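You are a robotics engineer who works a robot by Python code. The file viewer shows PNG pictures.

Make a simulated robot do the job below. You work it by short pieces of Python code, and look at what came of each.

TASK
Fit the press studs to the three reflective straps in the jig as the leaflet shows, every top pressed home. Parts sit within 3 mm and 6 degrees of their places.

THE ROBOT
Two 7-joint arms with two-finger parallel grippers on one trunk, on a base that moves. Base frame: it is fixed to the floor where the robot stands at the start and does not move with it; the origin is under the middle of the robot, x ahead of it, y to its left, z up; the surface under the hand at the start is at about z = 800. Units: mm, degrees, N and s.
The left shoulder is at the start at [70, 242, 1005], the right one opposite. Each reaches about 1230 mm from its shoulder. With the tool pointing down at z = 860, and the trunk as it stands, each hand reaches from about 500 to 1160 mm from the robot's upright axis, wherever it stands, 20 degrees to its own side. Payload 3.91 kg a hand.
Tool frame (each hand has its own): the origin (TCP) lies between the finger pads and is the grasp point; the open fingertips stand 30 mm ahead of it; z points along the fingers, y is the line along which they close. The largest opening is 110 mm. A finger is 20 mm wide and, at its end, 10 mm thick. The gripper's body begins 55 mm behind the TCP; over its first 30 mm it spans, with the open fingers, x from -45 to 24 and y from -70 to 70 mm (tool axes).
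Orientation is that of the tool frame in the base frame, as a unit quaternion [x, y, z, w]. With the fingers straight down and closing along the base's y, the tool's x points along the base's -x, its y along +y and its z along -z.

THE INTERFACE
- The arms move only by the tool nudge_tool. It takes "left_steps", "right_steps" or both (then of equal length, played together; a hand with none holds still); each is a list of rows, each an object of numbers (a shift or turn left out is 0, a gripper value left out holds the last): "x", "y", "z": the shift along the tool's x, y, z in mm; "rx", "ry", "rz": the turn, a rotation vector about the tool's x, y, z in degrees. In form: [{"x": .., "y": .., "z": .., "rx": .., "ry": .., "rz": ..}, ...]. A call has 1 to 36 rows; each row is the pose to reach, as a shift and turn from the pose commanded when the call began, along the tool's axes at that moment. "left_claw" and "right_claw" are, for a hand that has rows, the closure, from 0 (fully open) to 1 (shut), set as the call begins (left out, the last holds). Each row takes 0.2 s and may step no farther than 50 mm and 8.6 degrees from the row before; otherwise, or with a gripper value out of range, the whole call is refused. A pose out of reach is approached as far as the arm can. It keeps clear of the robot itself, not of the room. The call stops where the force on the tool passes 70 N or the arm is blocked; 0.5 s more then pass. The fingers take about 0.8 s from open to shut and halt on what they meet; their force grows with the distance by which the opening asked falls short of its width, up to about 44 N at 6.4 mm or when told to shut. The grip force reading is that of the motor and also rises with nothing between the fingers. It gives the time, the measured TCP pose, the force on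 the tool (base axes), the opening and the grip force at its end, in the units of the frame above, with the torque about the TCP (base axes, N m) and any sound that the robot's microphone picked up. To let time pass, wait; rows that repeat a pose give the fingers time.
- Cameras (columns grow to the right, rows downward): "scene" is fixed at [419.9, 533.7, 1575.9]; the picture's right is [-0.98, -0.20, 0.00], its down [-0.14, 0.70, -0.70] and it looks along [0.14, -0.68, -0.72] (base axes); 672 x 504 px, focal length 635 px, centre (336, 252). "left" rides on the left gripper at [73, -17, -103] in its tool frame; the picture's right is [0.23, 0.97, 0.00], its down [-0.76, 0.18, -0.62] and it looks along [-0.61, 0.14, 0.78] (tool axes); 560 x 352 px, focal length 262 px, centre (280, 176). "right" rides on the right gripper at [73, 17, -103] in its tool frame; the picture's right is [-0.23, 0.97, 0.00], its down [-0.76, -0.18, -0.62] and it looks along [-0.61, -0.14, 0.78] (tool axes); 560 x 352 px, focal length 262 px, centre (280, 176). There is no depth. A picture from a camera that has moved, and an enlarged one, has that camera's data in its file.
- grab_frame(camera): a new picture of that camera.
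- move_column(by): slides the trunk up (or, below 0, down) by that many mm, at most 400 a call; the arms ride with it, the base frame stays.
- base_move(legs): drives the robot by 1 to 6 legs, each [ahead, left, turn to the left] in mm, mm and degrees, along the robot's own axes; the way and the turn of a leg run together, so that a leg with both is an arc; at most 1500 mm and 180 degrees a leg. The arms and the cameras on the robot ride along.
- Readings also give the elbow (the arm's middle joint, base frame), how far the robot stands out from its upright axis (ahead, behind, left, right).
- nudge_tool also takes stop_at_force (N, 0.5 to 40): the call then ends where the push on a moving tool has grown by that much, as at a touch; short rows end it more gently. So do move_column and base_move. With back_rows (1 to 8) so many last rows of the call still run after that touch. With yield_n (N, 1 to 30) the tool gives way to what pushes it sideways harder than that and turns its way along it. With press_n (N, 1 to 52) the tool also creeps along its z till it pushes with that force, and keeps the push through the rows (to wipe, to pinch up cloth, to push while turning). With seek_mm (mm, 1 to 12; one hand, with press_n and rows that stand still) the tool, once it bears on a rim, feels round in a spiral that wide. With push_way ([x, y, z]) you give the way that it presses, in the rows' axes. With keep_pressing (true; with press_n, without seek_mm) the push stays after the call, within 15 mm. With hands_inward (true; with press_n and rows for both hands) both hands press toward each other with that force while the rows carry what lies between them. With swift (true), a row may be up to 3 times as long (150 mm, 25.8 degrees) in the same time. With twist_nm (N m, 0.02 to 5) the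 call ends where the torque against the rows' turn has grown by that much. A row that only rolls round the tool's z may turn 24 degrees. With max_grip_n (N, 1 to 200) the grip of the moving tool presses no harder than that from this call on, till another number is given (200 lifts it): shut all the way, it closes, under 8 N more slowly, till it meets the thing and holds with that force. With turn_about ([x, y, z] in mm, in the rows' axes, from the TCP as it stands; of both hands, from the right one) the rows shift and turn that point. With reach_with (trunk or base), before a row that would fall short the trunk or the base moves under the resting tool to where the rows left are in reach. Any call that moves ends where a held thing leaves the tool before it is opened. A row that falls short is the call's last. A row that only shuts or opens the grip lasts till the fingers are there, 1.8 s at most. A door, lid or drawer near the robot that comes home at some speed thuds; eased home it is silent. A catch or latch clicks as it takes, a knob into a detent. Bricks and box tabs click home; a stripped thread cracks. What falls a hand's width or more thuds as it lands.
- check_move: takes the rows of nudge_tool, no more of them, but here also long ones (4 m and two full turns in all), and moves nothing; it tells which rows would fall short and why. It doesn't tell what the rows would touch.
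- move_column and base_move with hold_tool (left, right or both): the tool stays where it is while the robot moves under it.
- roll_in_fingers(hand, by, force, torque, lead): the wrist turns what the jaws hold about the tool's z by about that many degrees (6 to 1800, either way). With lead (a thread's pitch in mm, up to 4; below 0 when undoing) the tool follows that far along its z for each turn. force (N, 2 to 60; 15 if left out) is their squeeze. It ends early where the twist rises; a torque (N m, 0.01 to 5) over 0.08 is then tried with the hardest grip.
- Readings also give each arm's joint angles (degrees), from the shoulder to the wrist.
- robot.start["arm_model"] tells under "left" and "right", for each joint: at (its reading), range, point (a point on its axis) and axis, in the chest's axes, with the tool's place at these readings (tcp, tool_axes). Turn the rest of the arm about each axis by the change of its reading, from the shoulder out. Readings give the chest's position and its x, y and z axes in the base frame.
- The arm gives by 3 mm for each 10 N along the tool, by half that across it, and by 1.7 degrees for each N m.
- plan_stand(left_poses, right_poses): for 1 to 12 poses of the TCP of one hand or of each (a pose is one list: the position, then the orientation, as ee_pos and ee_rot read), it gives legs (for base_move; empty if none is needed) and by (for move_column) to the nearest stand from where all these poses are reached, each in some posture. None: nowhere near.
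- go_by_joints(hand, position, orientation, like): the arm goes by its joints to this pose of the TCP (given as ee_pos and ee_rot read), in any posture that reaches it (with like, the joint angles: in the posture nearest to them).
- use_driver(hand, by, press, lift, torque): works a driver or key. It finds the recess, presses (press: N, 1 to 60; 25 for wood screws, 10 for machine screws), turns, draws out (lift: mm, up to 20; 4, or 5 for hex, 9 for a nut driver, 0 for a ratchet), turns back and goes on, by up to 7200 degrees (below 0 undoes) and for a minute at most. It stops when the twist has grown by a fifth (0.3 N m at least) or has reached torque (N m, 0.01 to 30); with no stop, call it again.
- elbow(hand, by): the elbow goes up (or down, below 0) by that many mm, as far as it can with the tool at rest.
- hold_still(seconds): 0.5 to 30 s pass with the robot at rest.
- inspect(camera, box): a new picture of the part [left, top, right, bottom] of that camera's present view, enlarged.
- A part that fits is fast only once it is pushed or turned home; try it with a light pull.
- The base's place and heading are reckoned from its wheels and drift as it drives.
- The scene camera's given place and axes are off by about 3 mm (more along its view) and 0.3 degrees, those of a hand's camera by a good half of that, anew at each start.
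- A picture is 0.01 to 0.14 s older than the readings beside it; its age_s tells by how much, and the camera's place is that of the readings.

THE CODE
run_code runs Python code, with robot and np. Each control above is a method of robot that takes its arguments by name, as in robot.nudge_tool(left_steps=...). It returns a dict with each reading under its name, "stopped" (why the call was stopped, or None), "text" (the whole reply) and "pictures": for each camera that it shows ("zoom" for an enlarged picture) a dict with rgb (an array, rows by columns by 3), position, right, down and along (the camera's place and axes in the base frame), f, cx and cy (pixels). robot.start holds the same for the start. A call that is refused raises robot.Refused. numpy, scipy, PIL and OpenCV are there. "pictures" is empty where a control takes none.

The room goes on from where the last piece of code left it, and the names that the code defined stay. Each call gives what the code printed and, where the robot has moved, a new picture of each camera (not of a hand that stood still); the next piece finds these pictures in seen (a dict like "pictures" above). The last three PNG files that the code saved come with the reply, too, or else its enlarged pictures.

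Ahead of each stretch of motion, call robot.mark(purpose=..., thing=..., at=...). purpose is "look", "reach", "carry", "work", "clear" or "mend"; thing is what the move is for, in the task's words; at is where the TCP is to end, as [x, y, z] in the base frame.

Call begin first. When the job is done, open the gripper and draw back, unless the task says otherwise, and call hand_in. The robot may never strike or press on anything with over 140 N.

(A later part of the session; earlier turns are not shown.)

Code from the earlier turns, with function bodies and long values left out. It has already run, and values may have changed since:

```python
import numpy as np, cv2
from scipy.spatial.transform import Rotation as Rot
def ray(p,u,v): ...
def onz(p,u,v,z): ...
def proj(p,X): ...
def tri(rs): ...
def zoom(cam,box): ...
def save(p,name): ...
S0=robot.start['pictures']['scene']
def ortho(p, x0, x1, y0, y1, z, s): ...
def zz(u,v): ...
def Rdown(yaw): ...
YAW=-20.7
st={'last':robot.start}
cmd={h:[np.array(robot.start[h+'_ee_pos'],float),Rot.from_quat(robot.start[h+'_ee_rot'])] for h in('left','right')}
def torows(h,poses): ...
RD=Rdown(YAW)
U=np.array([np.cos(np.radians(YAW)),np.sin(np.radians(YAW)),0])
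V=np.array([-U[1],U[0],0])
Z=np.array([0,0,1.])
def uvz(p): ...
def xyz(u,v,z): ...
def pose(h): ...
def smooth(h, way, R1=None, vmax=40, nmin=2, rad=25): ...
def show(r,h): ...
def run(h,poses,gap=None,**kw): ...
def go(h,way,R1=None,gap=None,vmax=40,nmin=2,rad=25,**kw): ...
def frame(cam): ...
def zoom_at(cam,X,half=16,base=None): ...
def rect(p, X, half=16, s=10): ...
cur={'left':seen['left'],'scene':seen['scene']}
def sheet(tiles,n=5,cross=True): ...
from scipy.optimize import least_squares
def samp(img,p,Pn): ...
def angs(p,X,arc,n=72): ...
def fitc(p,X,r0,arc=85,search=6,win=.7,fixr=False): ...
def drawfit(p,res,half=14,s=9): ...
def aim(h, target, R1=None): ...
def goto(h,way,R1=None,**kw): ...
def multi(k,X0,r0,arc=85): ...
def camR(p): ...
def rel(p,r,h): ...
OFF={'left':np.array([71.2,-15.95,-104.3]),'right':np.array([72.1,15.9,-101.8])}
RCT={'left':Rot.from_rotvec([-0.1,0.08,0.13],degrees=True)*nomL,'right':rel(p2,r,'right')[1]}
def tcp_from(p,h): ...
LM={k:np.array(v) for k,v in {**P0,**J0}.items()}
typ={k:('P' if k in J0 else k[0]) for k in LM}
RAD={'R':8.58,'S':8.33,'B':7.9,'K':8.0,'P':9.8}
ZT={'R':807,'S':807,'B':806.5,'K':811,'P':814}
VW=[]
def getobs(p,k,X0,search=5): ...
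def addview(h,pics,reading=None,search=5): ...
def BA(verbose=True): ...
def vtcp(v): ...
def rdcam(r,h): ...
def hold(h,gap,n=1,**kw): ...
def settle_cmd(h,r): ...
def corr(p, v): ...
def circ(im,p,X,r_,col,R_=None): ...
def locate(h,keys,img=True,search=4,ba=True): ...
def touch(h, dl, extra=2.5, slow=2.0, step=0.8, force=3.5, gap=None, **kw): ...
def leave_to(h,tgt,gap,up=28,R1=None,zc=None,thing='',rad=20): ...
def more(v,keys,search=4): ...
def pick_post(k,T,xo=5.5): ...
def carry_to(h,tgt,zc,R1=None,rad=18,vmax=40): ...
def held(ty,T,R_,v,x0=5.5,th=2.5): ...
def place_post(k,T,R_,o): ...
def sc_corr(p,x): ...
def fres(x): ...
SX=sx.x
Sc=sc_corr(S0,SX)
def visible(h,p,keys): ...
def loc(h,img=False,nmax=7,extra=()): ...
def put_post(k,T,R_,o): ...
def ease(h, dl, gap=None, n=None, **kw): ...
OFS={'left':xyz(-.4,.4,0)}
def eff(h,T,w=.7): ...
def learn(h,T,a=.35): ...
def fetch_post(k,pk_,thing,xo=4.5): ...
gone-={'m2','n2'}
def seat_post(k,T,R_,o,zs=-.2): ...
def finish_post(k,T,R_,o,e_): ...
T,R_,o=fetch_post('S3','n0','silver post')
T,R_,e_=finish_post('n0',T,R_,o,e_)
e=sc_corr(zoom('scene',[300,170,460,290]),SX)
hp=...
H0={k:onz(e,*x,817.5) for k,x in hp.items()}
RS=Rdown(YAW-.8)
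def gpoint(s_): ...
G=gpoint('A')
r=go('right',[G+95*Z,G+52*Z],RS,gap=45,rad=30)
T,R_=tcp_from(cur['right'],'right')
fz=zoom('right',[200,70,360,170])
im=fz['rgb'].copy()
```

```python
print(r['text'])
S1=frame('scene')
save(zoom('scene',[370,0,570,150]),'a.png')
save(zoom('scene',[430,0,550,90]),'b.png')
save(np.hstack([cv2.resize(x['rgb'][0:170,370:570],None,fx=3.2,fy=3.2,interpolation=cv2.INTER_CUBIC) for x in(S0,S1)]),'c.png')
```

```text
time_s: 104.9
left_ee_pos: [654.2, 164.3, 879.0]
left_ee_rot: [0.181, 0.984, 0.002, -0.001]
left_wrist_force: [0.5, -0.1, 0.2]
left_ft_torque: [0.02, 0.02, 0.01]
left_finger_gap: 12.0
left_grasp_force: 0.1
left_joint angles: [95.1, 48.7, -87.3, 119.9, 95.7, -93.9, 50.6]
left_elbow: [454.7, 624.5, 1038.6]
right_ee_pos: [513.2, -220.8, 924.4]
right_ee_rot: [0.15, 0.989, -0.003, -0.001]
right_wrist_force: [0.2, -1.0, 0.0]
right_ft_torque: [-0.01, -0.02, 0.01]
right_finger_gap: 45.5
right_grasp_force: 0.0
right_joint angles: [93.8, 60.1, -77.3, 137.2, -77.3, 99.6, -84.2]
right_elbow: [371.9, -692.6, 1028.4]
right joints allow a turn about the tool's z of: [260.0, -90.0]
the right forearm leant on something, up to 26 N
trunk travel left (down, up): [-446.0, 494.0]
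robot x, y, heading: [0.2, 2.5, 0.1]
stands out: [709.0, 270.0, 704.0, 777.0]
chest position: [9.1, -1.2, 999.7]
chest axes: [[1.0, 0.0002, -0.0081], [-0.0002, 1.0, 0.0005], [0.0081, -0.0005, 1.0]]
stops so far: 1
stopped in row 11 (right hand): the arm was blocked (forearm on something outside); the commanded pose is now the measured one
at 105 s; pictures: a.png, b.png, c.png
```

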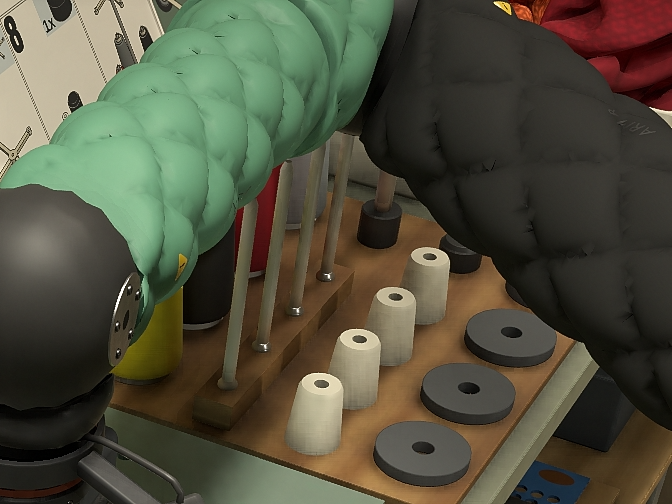

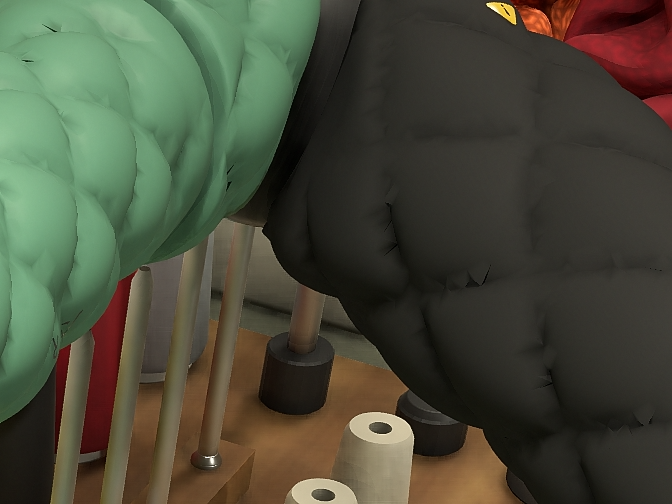

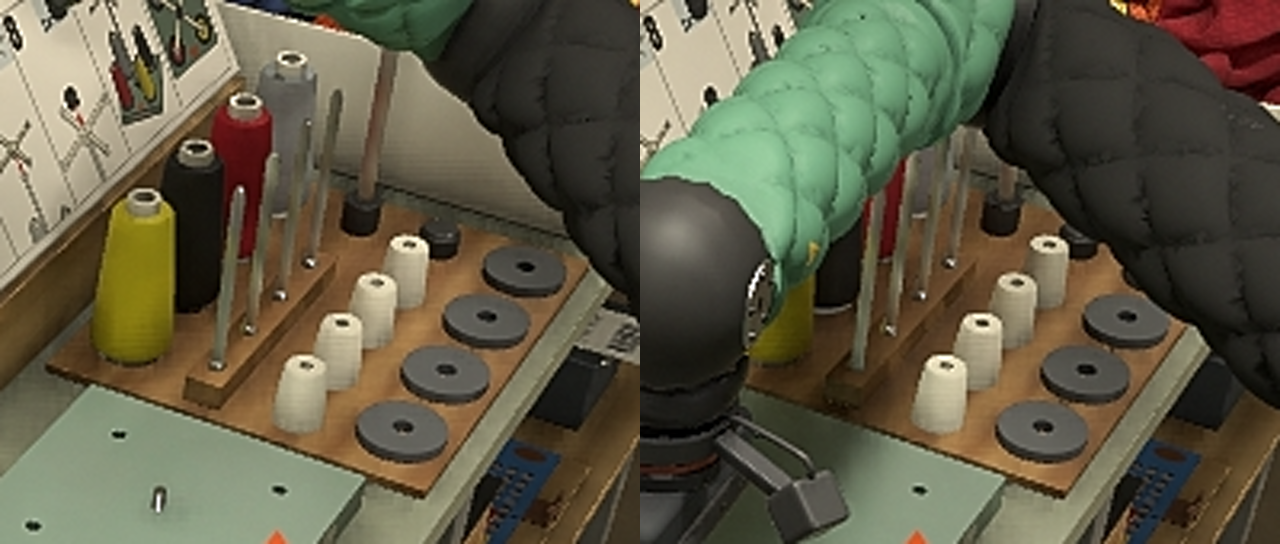

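```python
def vert(p,foot,top,zf):
    B=onz(p,*foot,zf);o,d=ray(p,*top);tt=((B-o)[:2]@d[:2])/(d[:2]@d[:2]);return B,(o+d*tt)[2]
f_=lambda x,y:(370+x/3.2,y/3.2)
for nm,foot,top,zf in [('mast',(361,224),(390,50),806),('rod1',(216,366),(239,186),822),('rod4',(310,263),(337,90),822),('yellow',(132,340),(146,198),806),('grey',(280,200),(292,60),806)]:
    print(nm,*vert(Sc,f_(*foot),f_(*top),zf))
def fk(h,q,rd):
    m=robot.start['arm_model'][h];pts=[np.array(x,float) for x in m['point']]+[np.array(m['tcp'],float)];ax=[np.array(x,float) for x in m['axis']]
    for i in range(7):
        Rr=Rot.from_rotvec(ax[i]*np.radians(q[i]-m['at'][i]))
        for k in range(i+1,8):pts[k]=pts[i]+Rr.apply(pts[k]-pts[i])
        for k in range(i+1,7):ax[k]=Rr.apply(ax[k])
    A=np.array(rd['chest axes']);return np.array(rd['chest position'])+np.array(pts)@A,np.array(ax)@A
print(fk('right',r['right_joint angles'],r)[0])
print(fk('right',robot.start['right_joint angles'],robot.start)[0])
save(cv2.resize(S0['rgb'][0:110,440:600],None,fx=6,fy=6,interpolation=cv2.INTER_CUBIC),'c.png')
```

```text
mast [ 346.2  -851.93  806.  ] 938.1563013899903
rod1 [ 434.02 -621.22  822.  ] 950.8423281511832
rod4 [ 380.69 -762.35  822.  ] 949.3599581375674
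yellow [ 493.16 -665.81  806.  ] 912.0077580994792
grey [ 406.78 -874.95  806.  ] 914.0181676133188
[[  70.14 -155.19 1000.73]
 [  70.16 -241.89 1000.79]
 [ 150.92 -382.5  1006.43]
 [ 369.97 -692.48 1029.71]
 [ 436.82 -546.63 1063.93]
 [ 504.06 -218.51 1118.9 ]
 [ 504.55 -218.87 1063.89]
 [ 505.52 -219.73  928.88]]
[[  70.21 -155.9  1005.88]
 [  70.22 -242.6  1005.82]
 [ 123.33 -395.91 1006.78]
 [ 277.74 -742.84 1026.99]
 [ 395.7  -658.94 1104.2 ]
 [ 593.38 -424.87 1250.26]
 [ 593.87 -425.02 1195.25]
 [ 594.81 -425.31 1060.23]]
at 105 s; pictures: c.png
```

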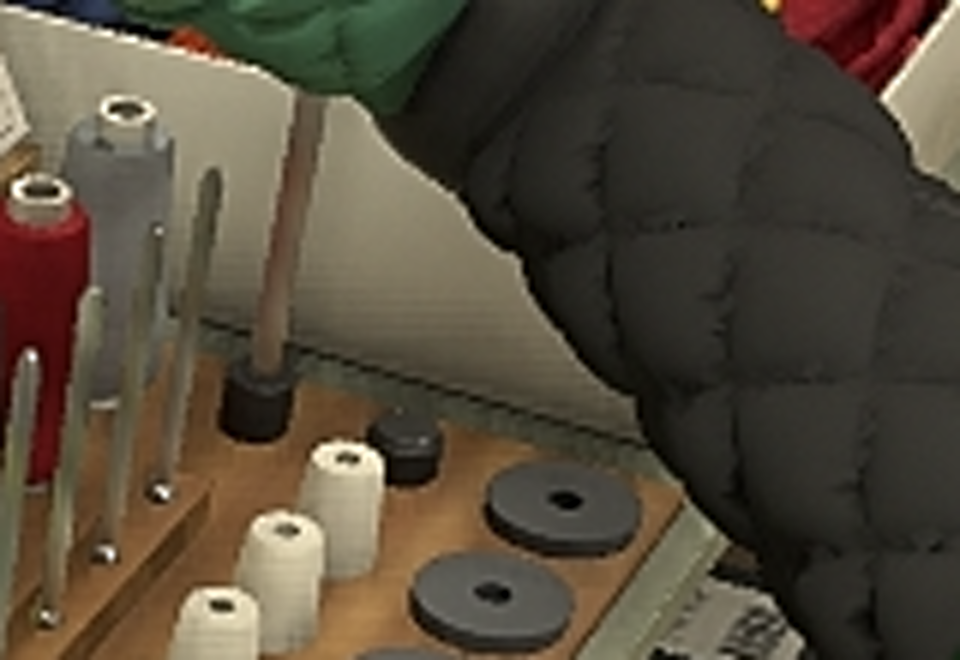

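```python
robot.mark(purpose='mend',thing='right elbow clear of the thread rods',at=[513,-221,1094])
r=robot.move_column(by=170);st['last']=r;print(r['text'])
cmd['left'][0][2]+=170
cmd['right']=list(pose('right'))
S2_=frame('scene')
save(np.hstack([cv2.resize(x['rgb'][0:170,370:570],None,fx=3.2,fy=3.2,interpolation=cv2.INTER_CUBIC) for x in(S0,S2_)]),'c.png')
```

```text
time_s: 107.6
left_ee_pos: [655.2, 163.3, 1049.4]
left_ee_rot: [0.181, 0.984, 0.002, -0.001]
left_wrist_force: [0.9, -0.1, -0.2]
left_ft_torque: [-0.03, 0.02, 0.01]
left_finger_gap: 12.0
left_grasp_force: 0.0
left_joint angles: [95.5, 48.7, -87.5, 119.9, 96.0, -93.9, 50.7]
left_elbow: [452.5, 625.5, 1208.0]
right_ee_pos: [512.2, -220.9, 1094.1]
right_ee_rot: [0.15, 0.989, -0.003, -0.001]
right_wrist_force: [-0.2, -0.4, -0.1]
right_ft_torque: [0.0, 0.0, 0.0]
right_finger_gap: 45.5
right_grasp_force: 0.0
right_joint angles: [94.2, 60.2, -77.5, 137.3, -77.0, 99.5, -84.2]
right_elbow: [369.9, -694.5, 1195.1]
trunk travel left (down, up): [-616.0, 324.0]
robot x, y, heading: [0.2, 2.4, 0.1]
stands out: [710.0, 270.0, 704.0, 777.0]
chest position: [11.4, -0.9, 1167.3]
chest axes: [[1.0, 0.0, -0.0085], [0.0, 1.0, 0.0005], [0.0085, -0.0005, 1.0]]
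stops so far: 1
at 108 s; pictures: scene, right, left, c.png
```

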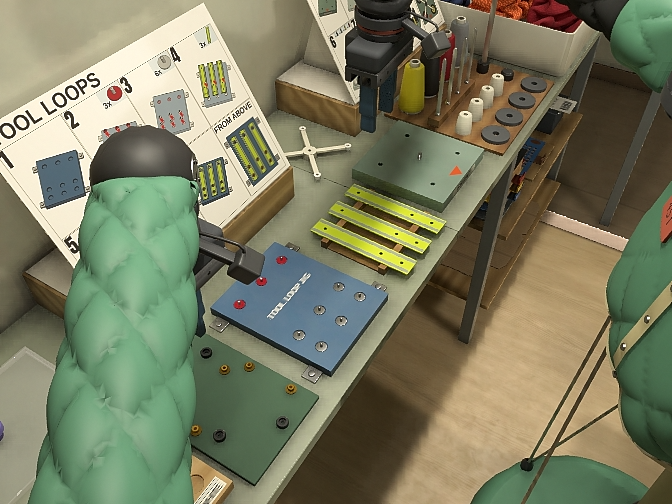

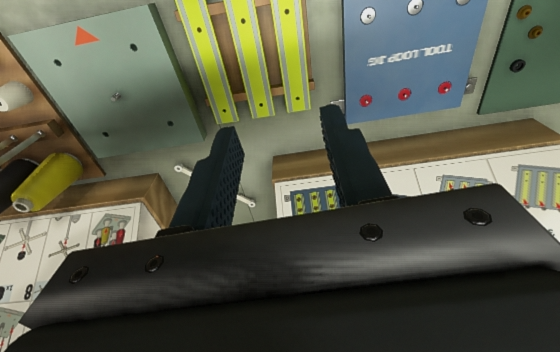

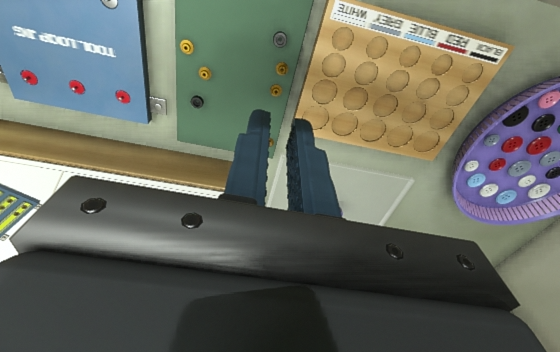

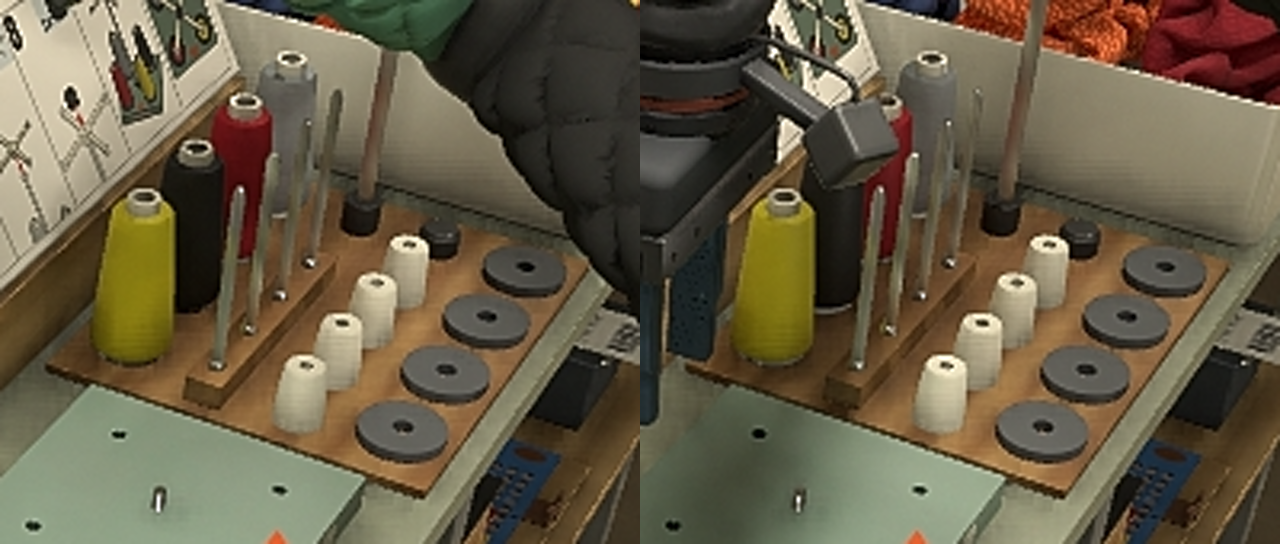

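```python
r=robot.elbow(hand='right',by=100);st['last']=r;print(r['right_elbow'],r['right_joint angles'],r['right_ee_pos'],r['stopped'])
ps=[(G+110*Z,RS),(G+26*Z,RS),(xyz(564,197,880),RD),(xyz(564,197,847),RD),(xyz(542,-68,880),RS),(xyz(542,-68,843),RS),(xyz(542,-125,843),RS)]
print(robot.check_move(right_steps=torows('right',ps))['text'])
robot.mark(purpose='reach',thing='reflective strap',at=[float(x) for x in G+26*Z])
r=go('right',[G+110*Z],RS,gap=45)
print(r['right_elbow'],r['right_joint angles'])
```

```text
[345.4, -694.9, 1297.7] [116.1, 60.2, -102.3, 137.4, -74.1, 88.1, -87.1] [511.8, -220.6, 1094.5] None
every row is in reach
t=111.8 right uvz=[540.96 -13.13 928.3 ] rot_err=[ 0.2  -0.15 -0.98] F=[-0.2, 0.3, -0.4] gap=45.5 grip=0.0 stopped=None []
[383.6, -681.7, 1232.0] [103.2, 57.6, -111.8, 140.1, -94.2, 77.5, -76.7]
at 112 s; pictures: scene, right
```

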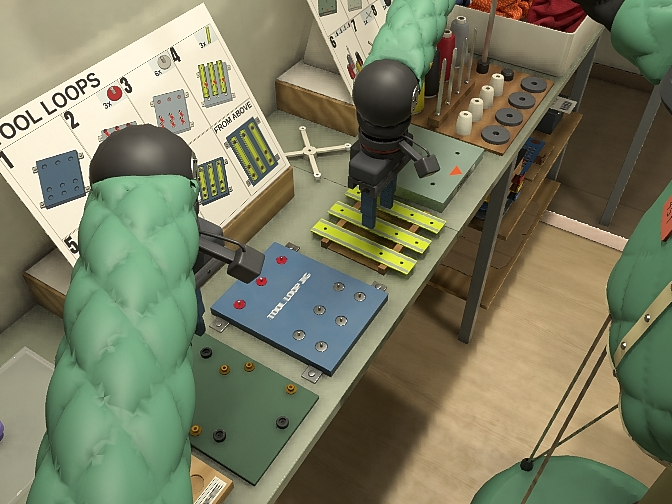

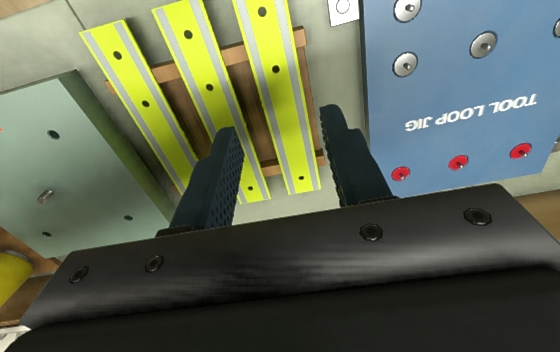

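```python
OFF['right']=np.array([71.8,17.4,-101.2])
cur['right']=frame('right')
RCT['right']=Rot.from_rotvec([-0.1,-0.02,0.07],degrees=True)*RCT['right']
def getobs(p,k,X0,search=5):
    ty=typ[k];res=fitc(p,X0,RAD[ty],arc=180 if ty in 'PH' else 88,search=search,win=.5 if ty in 'PH' else .7)
    X,r_,e_,E=res
    ok=np.isfinite(r_) and e_<.06 and len(E)>50 and abs(r_-RAD[ty])<.3
    d=camR(p).inv().apply(X-p['position']);n=np.linalg.norm(d)
    return ok,(d/n,r_/n),res
tiles=[]
for k in ('An','Am','Ar','Bn','Bm','Br','Cn','Cm','m2','m1','r2','r1','r0'):
    p=zoom_at('right',LM[k]);res=fitc(p,LM[k],RAD[typ[k]],arc=180,search=4,win=.5);print(k,uvz(res[0]),uvz(res[0]-LM[k]),np.array(res[1:3]),len(res[3]));tiles.append(drawfit(p,res,*((7,14) if typ[k]=='H' else (14,7))))
save(sheet(tiles,7,False),'s.png')
```

```text
An [489.   -13.77 817.5 ] [-0.9  -1.34  0.  ] [3.07 0.03] 72
Am [528.59 -14.42 817.5 ] [-0.57 -1.31  0.  ] [3.1  0.01] 64
Ar [641.3  -16.22 817.5 ] [ 1.28 -1.66  0.  ] [3.07 0.03] 72
Bn [489.48 -69.81 817.5 ] [-1.02 -2.23  0.  ] [3.09 0.01] 72
Bm [529.07 -70.5  817.5 ] [-0.44 -2.51  0.  ] [3.11 0.01] 70
Br [641.82 -72.35 817.5 ] [ 1.49 -2.85  0.  ] [3.07 0.03] 72
Cn [ 489.29 -128.1   817.5 ] [-1.19 -3.14  0.  ] [3.08 0.01] 72
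Cm [ 528.87 -128.82  817.5 ] [-0.43 -3.57  0.  ] [3.11 0.02] 72
m2 [550.52  84.61 815.75] [-1.28 -0.45  0.  ] [9.85 0.01] 60
m1 [550.39 141.29 815.75] [-1.2   0.21  0.  ] [9.79 0.04] 66
r2 [663.05  85.02 815.75] [ 0.45 -0.37  0.  ] [9.79 0.04] 68
r1 [662.78 141.65 815.75] [0.35 0.35 0.  ] [9.83 0.03] 69
r0 [662.53 198.27 815.75] [0.31 0.95 0.  ] [9.81 0.03] 65
at 112 s; pictures: s.png
```

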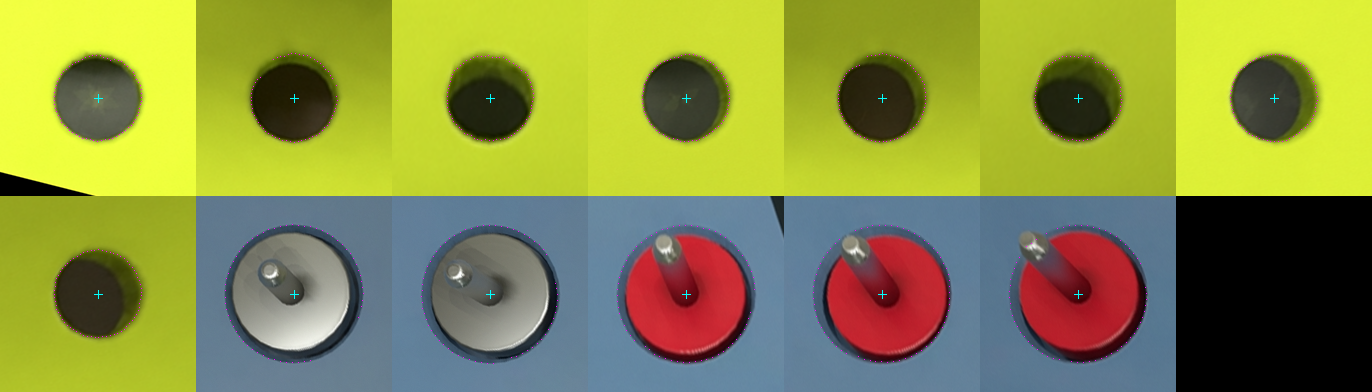

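```python
OFF['right']=np.array([71.5,17.4,-100.4])
def BA(verbose=True):
    ks=sorted({k for v in VW for k in v['obs']});ts=sorted({typ[k] for k in ks});hs=sorted({v['h'] for v in VW})
    nv=len(VW);i_l=6*nv;i_t=i_l+2*len(ks);i_b=i_t+2*len(ts)
    x0=np.r_[np.concatenate([v['x'] for v in VW]),np.concatenate([LM[k][:2] for k in ks]),np.array([[ZT[t],RAD[t]] for t in ts]).ravel(),np.concatenate([BIAS.get(h,np.zeros(6)) for h in hs])]
    ob=[(i,ks.index(k),ts.index(typ[k]),*o) for i,v in enumerate(VW) for k,o in v['obs'].items()]
    iv,ik,it=[np.array([o[j] for o in ob]) for j in range(3)];D=np.array([o[3] for o in ob]);Ar=np.array([o[4] for o in ob])
    P_=np.array([v['p0'] for v in VW]);R0_=Rot.concatenate([v['R0'] for v in VW]);ih=np.array([hs.index(v['h']) for v in VW])
    rd=np.array([v['rd'] if v['rd'] is not None else v['p0'] for v in VW])
    pairs=[(ks.index(a+'r'),ks.index(a+'n')) for a in 'ABC' if a+'r' in ks and a+'n' in ks]
    def f(x):
        xv=x[:i_l].reshape(-1,6);l=x[i_l:i_t].reshape(-1,2);t_=x[i_t:i_b].reshape(-1,2);b=x[i_b:].reshape(-1,6)
        Rv=Rot.from_rotvec(xv[:,3:],degrees=True)*R0_;o=(P_+xv[:,:3])[iv];d=Rv[iv].apply(D)
        s=(t_[it,0]-o[:,2])/d[:,2];e1=(o+d*s[:,None])[:,:2]-l[ik];e2=s*Ar-t_[it,1]
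        ex=[(np.linalg.norm(l[a]-l[b_])-np.linalg.norm(l[ks.index('r1')]-l[ks.index('n1')]))/.1 for a,b_ in pairs]
        return np.r_[(e1/.08).ravel(),e2/.05,((xv[:,:3]-b[ih,:3])/1.0).ravel(),((P_+xv[:,:3]-rd)/1.0).ravel(),((xv[:,3:]-b[ih,3:])/.15).ravel(),b[:,:3].ravel()/2,b[:,3:].ravel()/.2,ex]
    s=least_squares(f,x0,loss='soft_l1',f_scale=2,x_scale='jac',max_nfev=15);x=s.x
    for i,v in enumerate(VW):v['x']=x[6*i:6*i+6]
    for j,t in enumerate(ts):ZT[t],RAD[t]=x[i_t+2*j:i_t+2*j+2]
    for j,k in enumerate(ks):LM[k]=np.r_[x[i_l+2*j:i_l+2*j+2],ZT[typ[k]]]
    for j,h in enumerate(hs):BIAS[h]=x[i_b+6*j:i_b+6*j+6]
    if verbose:print('rms',np.sqrt(np.mean(s.fun[:2*len(ob)]**2))*.08,BIAS,{t:(round(ZT[t],2),round(RAD[t],2)) for t in ts})
    return s
BIAS={}
import time;t0=time.time()
v,T,R_=locate('right',('An','Am','Ar','Bn','Bm','Br','Cn','Cm','m2','m1','r2','r1','r0'),img=False);s=BA();print(time.time()-t0)
for k in H0:print(k,uvz(LM[k]))
G=gpoint('A');d=uvz(LM['Ar']-LM['An']);ya=np.degrees(np.arctan2(d[1],d[0]));print(ya)
RS=Rdown(YAW+ya)
r=go('right',[G+42*Z],RS)
print(r['right_elbow'])
v,T,R_=locate('right',('An','Am','Bn','Bm','Cn','Cm','m2','n2'));print(uvz(T-G))
```

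```text
seen ['An', 'Am', 'Ar', 'Bn', 'Bm', 'Br', 'Cn', 'Cm', 'm2', 'm1', 'r2', 'r1', 'r0'] TCP [539.54 -14.5  929.58] rot [ 0.38 -0.07 -0.86] cmd-TCP [ 2.35  1.33 -2.08]
rms 0.02171109831054801 {'left': array([ 1.  ,  0.02,  0.05, -0.04, -0.07,  0.14]), 'right': array([ 2.41,  0.26, -1.75,  0.03,  0.08, -0.01])} {'B': (np.float64(810.34), np.float64(7.76)), 'H': (np.float64(818.07), np.float64(3.05)), 'K': (np.float64(817.29), np.float64(7.81)), 'P': (np.float64(815.77), np.float64(9.71)), 'R': (np.float64(810.99), np.float64(8.44)), 'S': (np.float64(810.58), np.float64(8.35))}
14.54546046257019
Ar [640.88 -14.62 818.07]
Am [529.91 -12.84 818.07]
An [490.88 -12.2  818.07]
Br [641.36 -69.92 818.07]
Bm [530.36 -68.17 818.07]
Bn [491.35 -67.51 818.07]
Cr [ 639.95 -127.06  817.5 ]
Cm [ 530.16 -125.69  818.07]
Cn [ 491.12 -125.03  818.07]
-0.9237131651317553
t=112.9 right uvz=[543.14 -13.8  860.7 ] rot_err=[ 0.2  -0.15 -0.98] F=[0.2, -0.4, 0.1] gap=45.5 grip=0.0 stopped=None []
[395.9, -676.9, 1199.8]
seen ['An', 'Bn', 'Bm', 'Cn', 'Cm', 'm2', 'n2'] TCP [543.68 -14.4  860.76] rot [ 0.4  -0.05 -0.87] cmd-TCP [-0.81  1.36 -0.69]
[ 0.81 -1.36 42.69]
at 113 s; pictures: scene, right, s.png
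```

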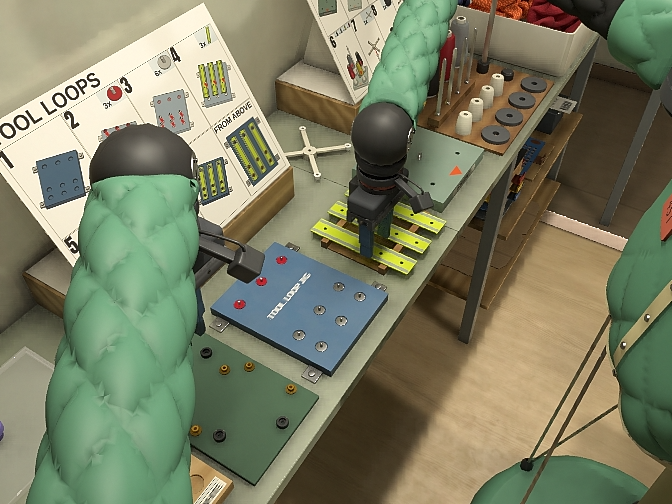

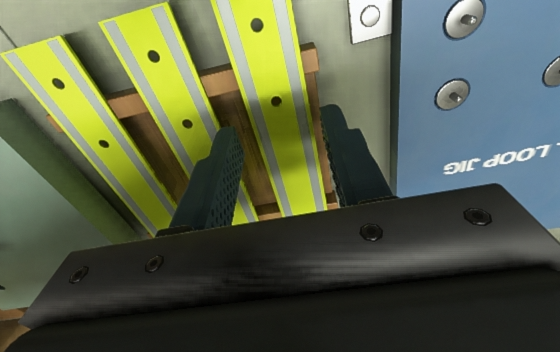

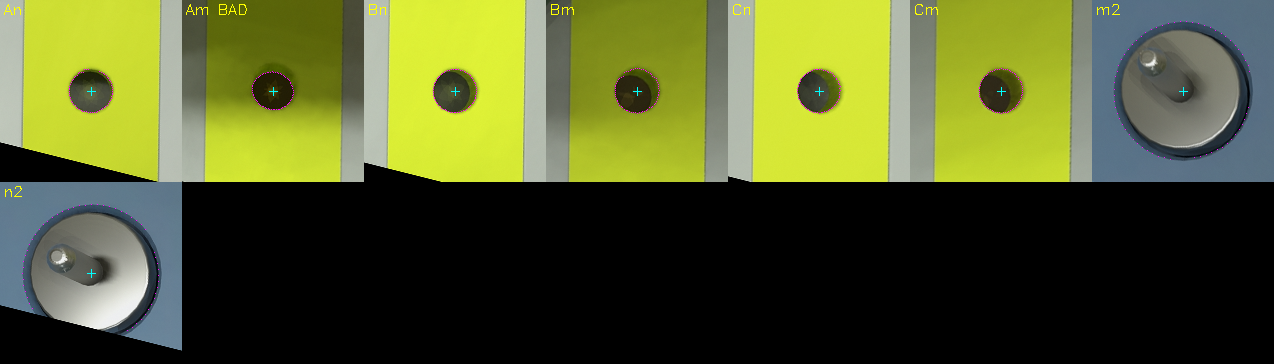

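```python
def pnp(v):
    ks=list(v['obs']);h=v['h'];b=BIAS[h]
    D=np.array([v['obs'][k][0] for k in ks]).reshape(-1,3);Ar=np.array([v['obs'][k][1] for k in ks]);L=np.array([LM[k] for k in ks]).reshape(-1,3);rr=np.array([RAD[typ[k]] for k in ks])
    def f(x):
        o=v['p0']+x[:3];pr=np.r_[(x[:3]-b[:3])/1.,(o-v['rd'])/1.,(x[3:]-b[3:])/.15]
        if not ks:return pr
        d=(Rot.from_rotvec(x[3:],degrees=True)*v['R0']).apply(D);s=(L[:,2]-o[2])/d[:,2]
        return np.r_[((o+d*s[:,None]-L)[:,:2]/.1).ravel(),(s*Ar-rr)/.06,pr]
    s=least_squares(f,b.copy(),loss='soft_l1',f_scale=2);v['x']=s.x
    return np.abs(s.fun[:2*len(ks)]).max()*.1 if ks else np.nan
def locate(h,keys,img=True,search=4,ba=False):
    cur[h]=frame(h)
    v,t1=addview(h,{k:zoom_at(h,LM[k]-BIAS[h][:3]) for k in keys},rdcam(st['last'],h),search)
    v['p0']=cur[h]['position'].copy();v['R0']=camR(cur[h])
    res=pnp(v)
    if ba:BA(False)
    T,R_=vtcp(v)
    print('seen',list(v['obs']),f'res {res:.2f}','TCP',uvz(T),'rot',(R_*RD.inv()).as_rotvec(degrees=True),'cmd-TCP',uvz(cmd[h][0]-T))
    if img and t1:save(sheet(t1,min(7,len(t1)),False),'s.png')
    return v,T,R_
dl=G+25.8*Z-eff('right',T,.5);dl-=(dl@U)*U
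r=ease('right',dl)
v,T,R_=locate('right',('An','Am','Bn','Bm','Cn','Cm','m2','n2'),img=False);print(uvz(T-G))
save(zoom('right',[200,70,360,170]),'f.png')
cur['scene']=sc_corr(frame('scene'),SX)
save(zoom_at('scene',G,25),'g.png')
```

```text
t=114.3 right uvz=[543.13 -11.78 843.4 ] rot_err=[ 0.09 -0.13 -0.98] F=[-0.4, 0.1, 0.5] gap=45.5 grip=0.1 stopped=None []
seen ['An', 'Am', 'Bn', 'Bm', 'Cn', 'Cm', 'm2'] res 0.02 TCP [543.43 -12.66 844.14] rot [ 0.4  -0.02 -0.88] cmd-TCP [-0.56  0.3  -0.95]
[ 0.56  0.38 26.07]
at 114 s; pictures: scene, right, f.png, g.png
```

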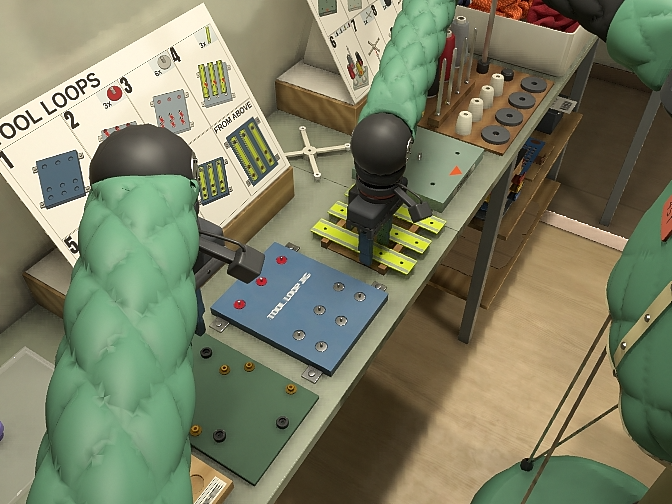

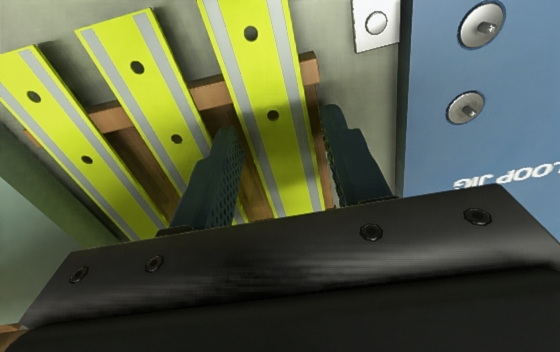

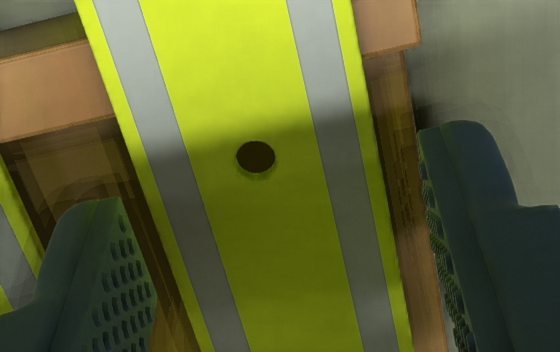

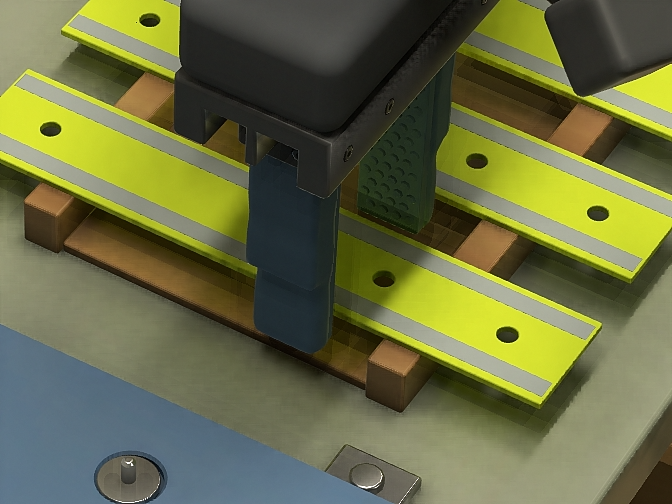

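```python
pz=sc_corr(zoom_at('scene',G,25),SX)
sh=np.mean([onz(pz,*uv,ZT['H'])-LM[k] for k,uv in (('Am',(384,278.5)),('An',(507,334.5)),('Bm',(477,161)),('Ar',(50.5,129)))],0);print(uvz(sh))
for uv in((358,213),(417,233.5)):
    o_,d_=ray(pz,*uv);o_=o_-sh;vv=uvz(T)[1]-23.7;print(uvz(o_+d_*(vv-o_@V)/(d_@V)))
```

```text
[-1.55  0.57  0.  ]
[551.48 -36.36 812.81]
[532.52 -36.36 814.72]
at 114 s; pictures: 560_zoom.png
```

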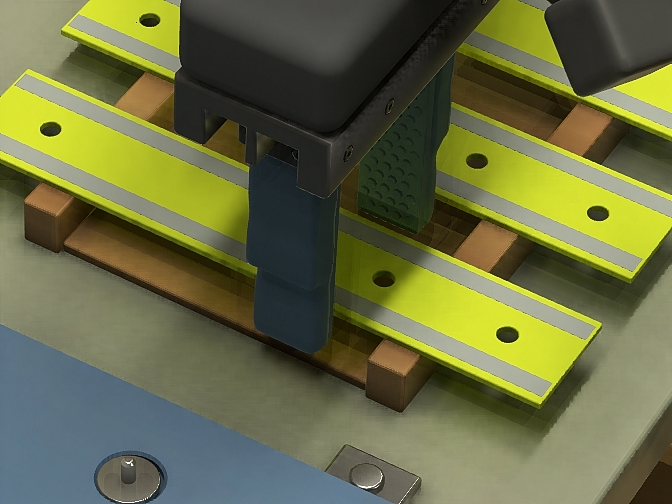

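```python
def strap_in_tool(v,T,R_,guess):
    out=[];tiles=[]
    for g_ in guess:
        X=T+R_.apply(g_);p=corr(zoom_at('right',X-v['x'][:3]),v)
        res=fitc(p,X,RAD['H'],arc=[(70,290)],search=2.5,win=.4,fixr=True);out.append(R_.inv().apply(res[0]-T));tiles.append(drawfit(p,res,7,14))
    print('holes in tool',out[0],out[1],np.linalg.norm(out[0]-out[1]));return np.array(out),tiles
def strap_err(T,R_,hl,c):
    n_,m_=T+R_.apply(hl[0]),T+R_.apply(hl[1]);d=(m_-n_)/np.linalg.norm(m_-n_);r_=n_+d*np.linalg.norm(LM['r'+c]-LM['n'+c])
    E=np.array([n_-LM['n'+c],m_-LM['m'+c],r_-LM['r'+c]]);dj=LM['r'+c]-LM['n'+c]
    ya=np.degrees(np.arctan2(d[1],d[0])-np.arctan2(dj[1],dj[0]))
    print('hole errors',uvz(E).round(2).tolist(),'yaw',round(ya,2));return E,ya
r=hold('right',0,max_grip_n=25)
guess=[R_.inv().apply(LM[k]-T) for k in('An','Am')]
gone|={'An','Am','Ar'}
v,T,R_=locate('right',('Bn','Bm','Cn','Cm','m2','n2'),img=False)
hl,tiles=strap_in_tool(v,T,R_,guess)
def strap_goal(hl,c):
    dj=LM['r'+c]-LM['n'+c];dt=hl[1]-hl[0];Rg=Rdown(np.degrees(np.arctan2(dj[1],dj[0])))
    dw=Rg.apply(dt);Rg=Rot.from_rotvec([0,0,np.arctan2(dj[1],dj[0])-np.arctan2(dw[1],dw[0])])*Rg
    Tg=LM['n'+c]-Rg.apply(hl[0]*[1,1,0]);Tg[2]=ZT['P']+30;return Tg,Rg
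Tg,Rg=strap_goal(hl,'0');print(uvz(Tg),(Rg*RD.inv()).as_rotvec(degrees=True))
assert 31<r['right_finger_gap']<37
robot.mark(purpose='carry',thing='reflective strap',at=[float(x) for x in Tg])
r=carry_to('right',Tg+12*Z,882,R1=Rg,rad=18,vmax=35);print(r['right_elbow'])
v,T,R_=locate('right',('n1','m1','n2','m2','B1','B2','B3'),img=False)
hl,t2=strap_in_tool(v,T,R_,hl);E,ya=strap_err(T,R_,hl,'0')
save(sheet(tiles+t2,4,False),'s.png')
cur['scene']=sc_corr(frame('scene'),SX);save(zoom_at('scene',LM['r0']*.5+LM['n0']*.5,65),'g.png')
```

```text
t=115.6 right uvz=[543.08 -12.22 843.3 ] rot_err=[ 0.    0.   -0.86] F=[0.4, -0.4, 0.5] gap=35.0 grip=25.8 stopped=None []
seen ['Bn', 'Bm', 'Cn', 'Cm', 'm2'] res 0.02 TCP [543.36 -13.1  843.98] rot [ 0.16  0.09 -0.89] cmd-TCP [-0.5   0.75 -0.8 ]
holes in tool [52.37  0.43 25.9 ] [13.24  0.39 25.81] 39.1286105860828
[565.19 196.85 845.86] [0.  0.  0.2]
t=119.2 right uvz=[565.8 198.4 858.3] rot_err=[-0.13 -0.09  0.08] F=[0.5, 0.5, 0.4] gap=35.0 grip=25.0 stopped=None []
[549.5, -492.3, 1201.2]
seen ['m1', 'n2', 'm2', 'B2', 'B3'] res 0.04 TCP [566.97 197.99 856.55] rot [-0.04  0.05  0.2 ] cmd-TCP [-1.79 -1.14  1.31]
holes in tool [52.35  0.43 25.9 ] [13.25  0.37 25.81] 39.10218621787071
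hole errors [[1.79, 1.12, 14.83], [1.94, 1.07, 14.89], [1.79, 1.05, 15.07]] yaw -0.03
at 119 s; pictures: scene, right, s.png, g.png
```

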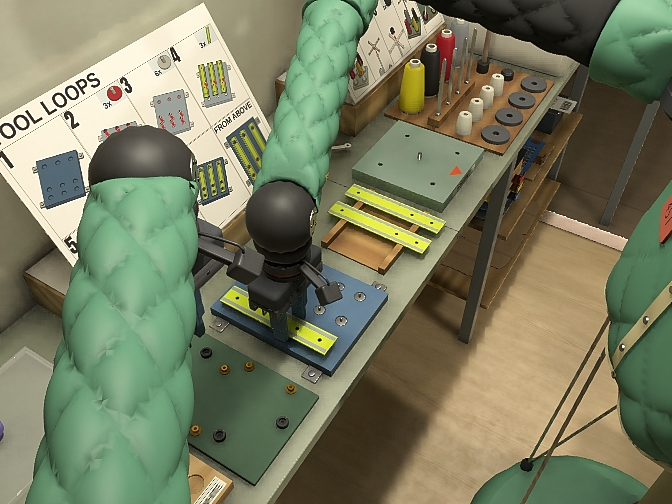

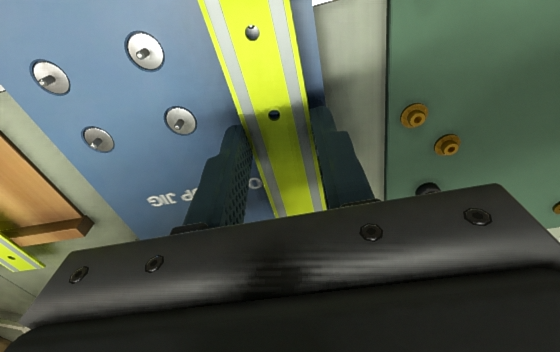

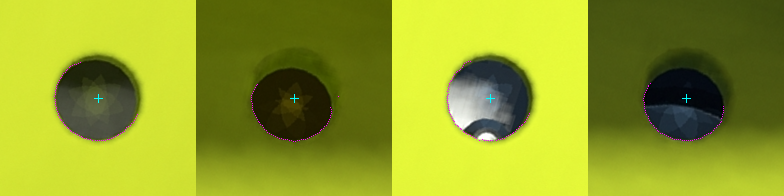

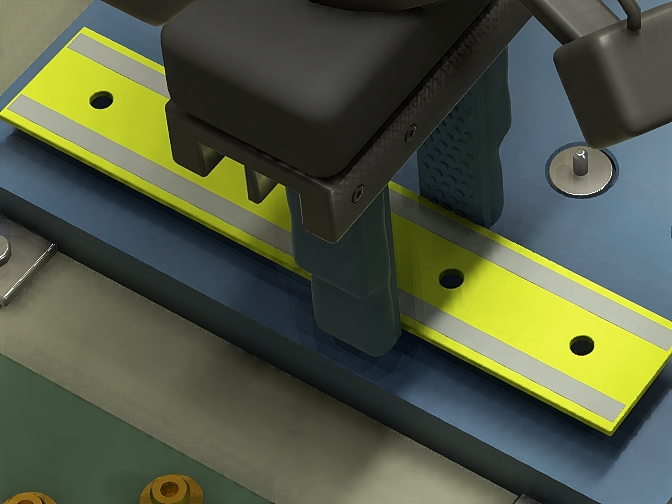

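```python
def scene_holes(T,R_,hl,c):
    cur['scene']=sc_corr(frame('scene'),SX);n_,m_=T+R_.apply(hl[0]),T+R_.apply(hl[1]);r_=n_+(m_-n_)/np.linalg.norm(m_-n_)*149.85
    out=[]
    for X in(n_,m_,r_):
        p=sc_corr(zoom_at('scene',X,10),SX);res=fitc(p,X,RAD['H'],arc=[(90,270)],search=3,win=.4,fixr=True);out.append(uvz(res[0]-X)[:2])
    print('scene minus hand',np.round(out,2).tolist())
e=E.mean(0)
r=ease('right',-e*[.9,.9,0]-(e[2]-10.6)*Z)
v,T,R_=locate('right',('n1','m1','n2','m2','B2','B3'),img=False)
hl,t2=strap_in_tool(v,T,R_,hl);E,ya=strap_err(T,R_,hl,'0');scene_holes(T,R_,hl,'0')
save(sheet(t2,2,False),'s.png')
```

```text
t=120.3 right uvz=[563.9  195.23 853.4 ] rot_err=[-0.25 -0.07  0.08] F=[0.1, 0.4, -0.8] gap=35.0 grip=25.4 stopped=None []
seen ['n1', 'm1', 'n2', 'm2', 'B2', 'B3'] res 0.06 TCP [565.44 195.73 853.23] rot [-0.06  0.03  0.19] cmd-TCP [-1.91  0.14  0.31]
holes in tool [52.34  0.42 25.9 ] [13.26  0.38 25.81] 39.078607079533356
hole errors [[0.28, -1.15, 11.47], [0.41, -1.19, 11.55], [0.28, -1.16, 11.79]] yaw -0.0
scene minus hand [[-1.3, -0.62], [-1.51, -0.4], [-1.72, -0.04]]
at 120 s; pictures: scene, right, s.png
```

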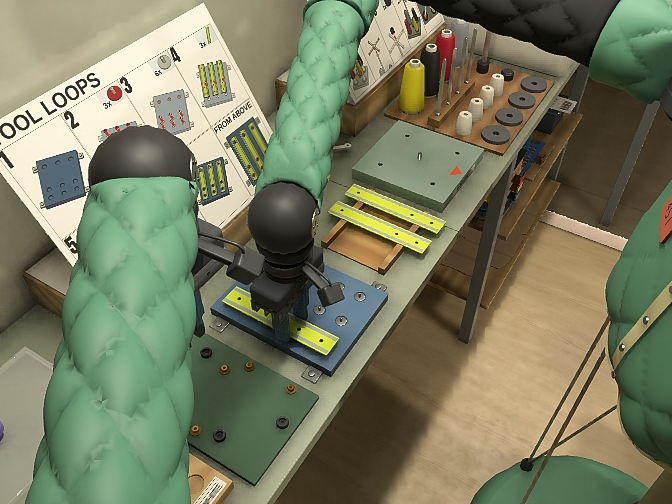

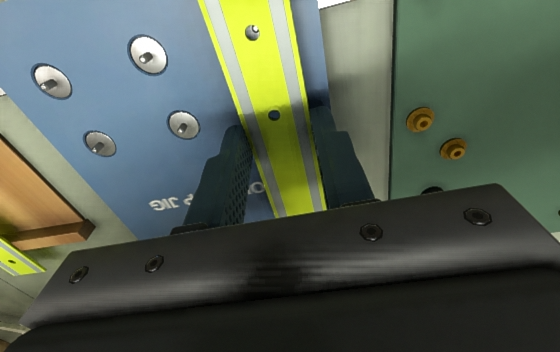

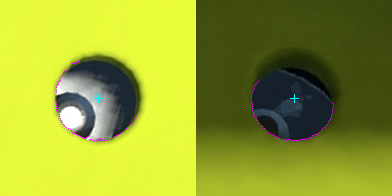

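```python
r=ease('right',xyz(-.45,1.05,-(T[2]-ZT['P']-30.2)),n=5)
v,T,R_=locate('right',('n1','m1','n2','m2','B2','B3'),img=False)
E,ya=strap_err(T,R_,hl,'0')
save(zoom('right',[200,10,340,140]),'f.png')
save(zoom_at('scene',LM['r0']*.5+LM['n0']*.5,65),'g.png')
```

```text
t=121.7 right uvz=[564.32 197.2  848.4 ] rot_err=[-0.13 -0.09  0.08] F=[-0.1, 0.2, -0.2] gap=35.0 grip=25.6 stopped=None []
seen ['n1', 'm1', 'n2', 'm2', 'B2', 'B3'] res 0.05 TCP [566.23 197.52 847.61] rot [-0.07  0.01  0.19] cmd-TCP [-3.15 -0.6  -1.24]
hole errors [[1.08, 0.64, 5.84], [1.21, 0.6, 5.93], [1.08, 0.63, 6.2]] yaw -0.0
at 122 s; pictures: scene, right, f.png, g.png
```

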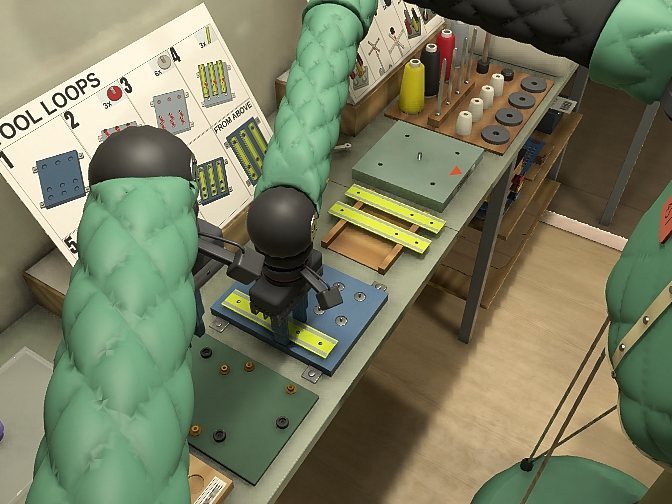

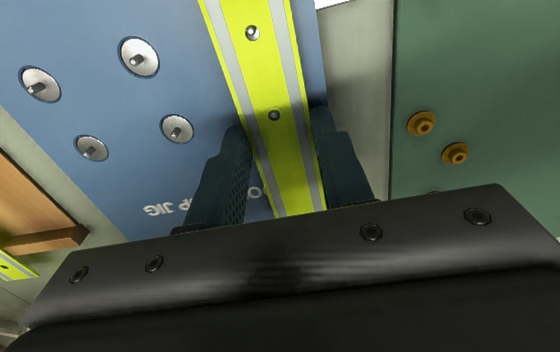

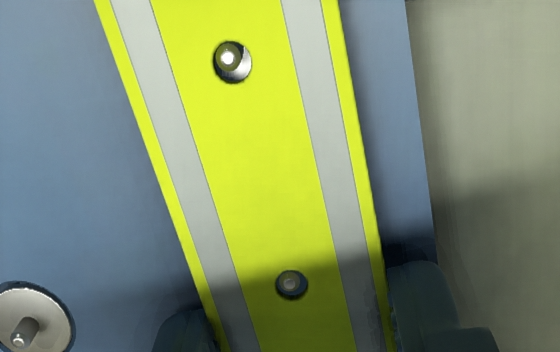

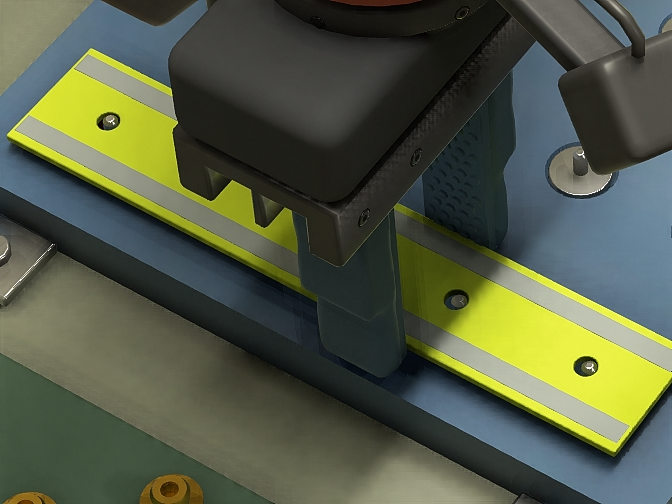

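```python
r=ease('right',xyz(-.7,-.4,-1.9),n=2)
v,T,R_=locate('right',('n1','m1','n2','m2','B2','B3'),img=False);E,ya=strap_err(T,R_,hl,'0')
gone|={'n0','m0','r0'}
OFS['right']=xyz(-1.2,.2,0)
LM['Cr']=LM['Cn']+(LM['Cm']-LM['Cn'])/np.linalg.norm(LM['Cm']-LM['Cn'])*149.85
def to_strap(s_):
    G=gpoint(s_);d=uvz(LM[s_+'r']-LM[s_+'n']);RS=Rdown(YAW+np.degrees(np.arctan2(d[1],d[0])))
    robot.mark(purpose='reach',thing='reflective strap',at=[float(x) for x in G+26*Z])
    r=leave_to('right',G+41*Z+OFS['right'],45,zc=880,R1=RS,rad=16);print(r['right_elbow'],r['right_joint angles'])
    return G
G=to_strap('B')
v,T,R_=loc('right');print(uvz(T-G))
save(zoom('scene',[205,240,385,375]),'j.png')
```

```text
t=122.4 right uvz=[562.69 197.01 846.2 ] rot_err=[-0.13 -0.09  0.08] F=[-0.1, -0.6, 0.7] gap=35.0 grip=26.0 stopped=None []
seen ['m1', 'n2', 'm2', 'B2', 'B3'] res 0.03 TCP [564.37 196.54 845.54] rot [-0.03  0.04  0.19] cmd-TCP [-1.99 -0.01 -1.07]
hole errors [[-0.79, -0.34, 3.81], [-0.66, -0.37, 3.88], [-0.79, -0.35, 4.07]] yaw -0.0
t=126.5 right uvz=[542.38 -67.22 861.8 ] rot_err=[-0.13 -0.09 -0.86] F=[0.0, 0.1, -0.5] gap=44.9 grip=0.1 stopped=None []
[337.2, -712.6, 1195.0] [98.5, 63.9, -117.3, 140.7, -103.7, 74.8, -80.6]
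seen ['Bn', 'Cm', 'Cn'] res 0.05 TCP [542.77 -66.78 861.44] rot [ 0.05 -0.03 -0.78] cmd-TCP [-0.4  -1.04 -2.08]
[-0.8   1.24 43.08]
at 127 s; pictures: scene, right, j.png
```

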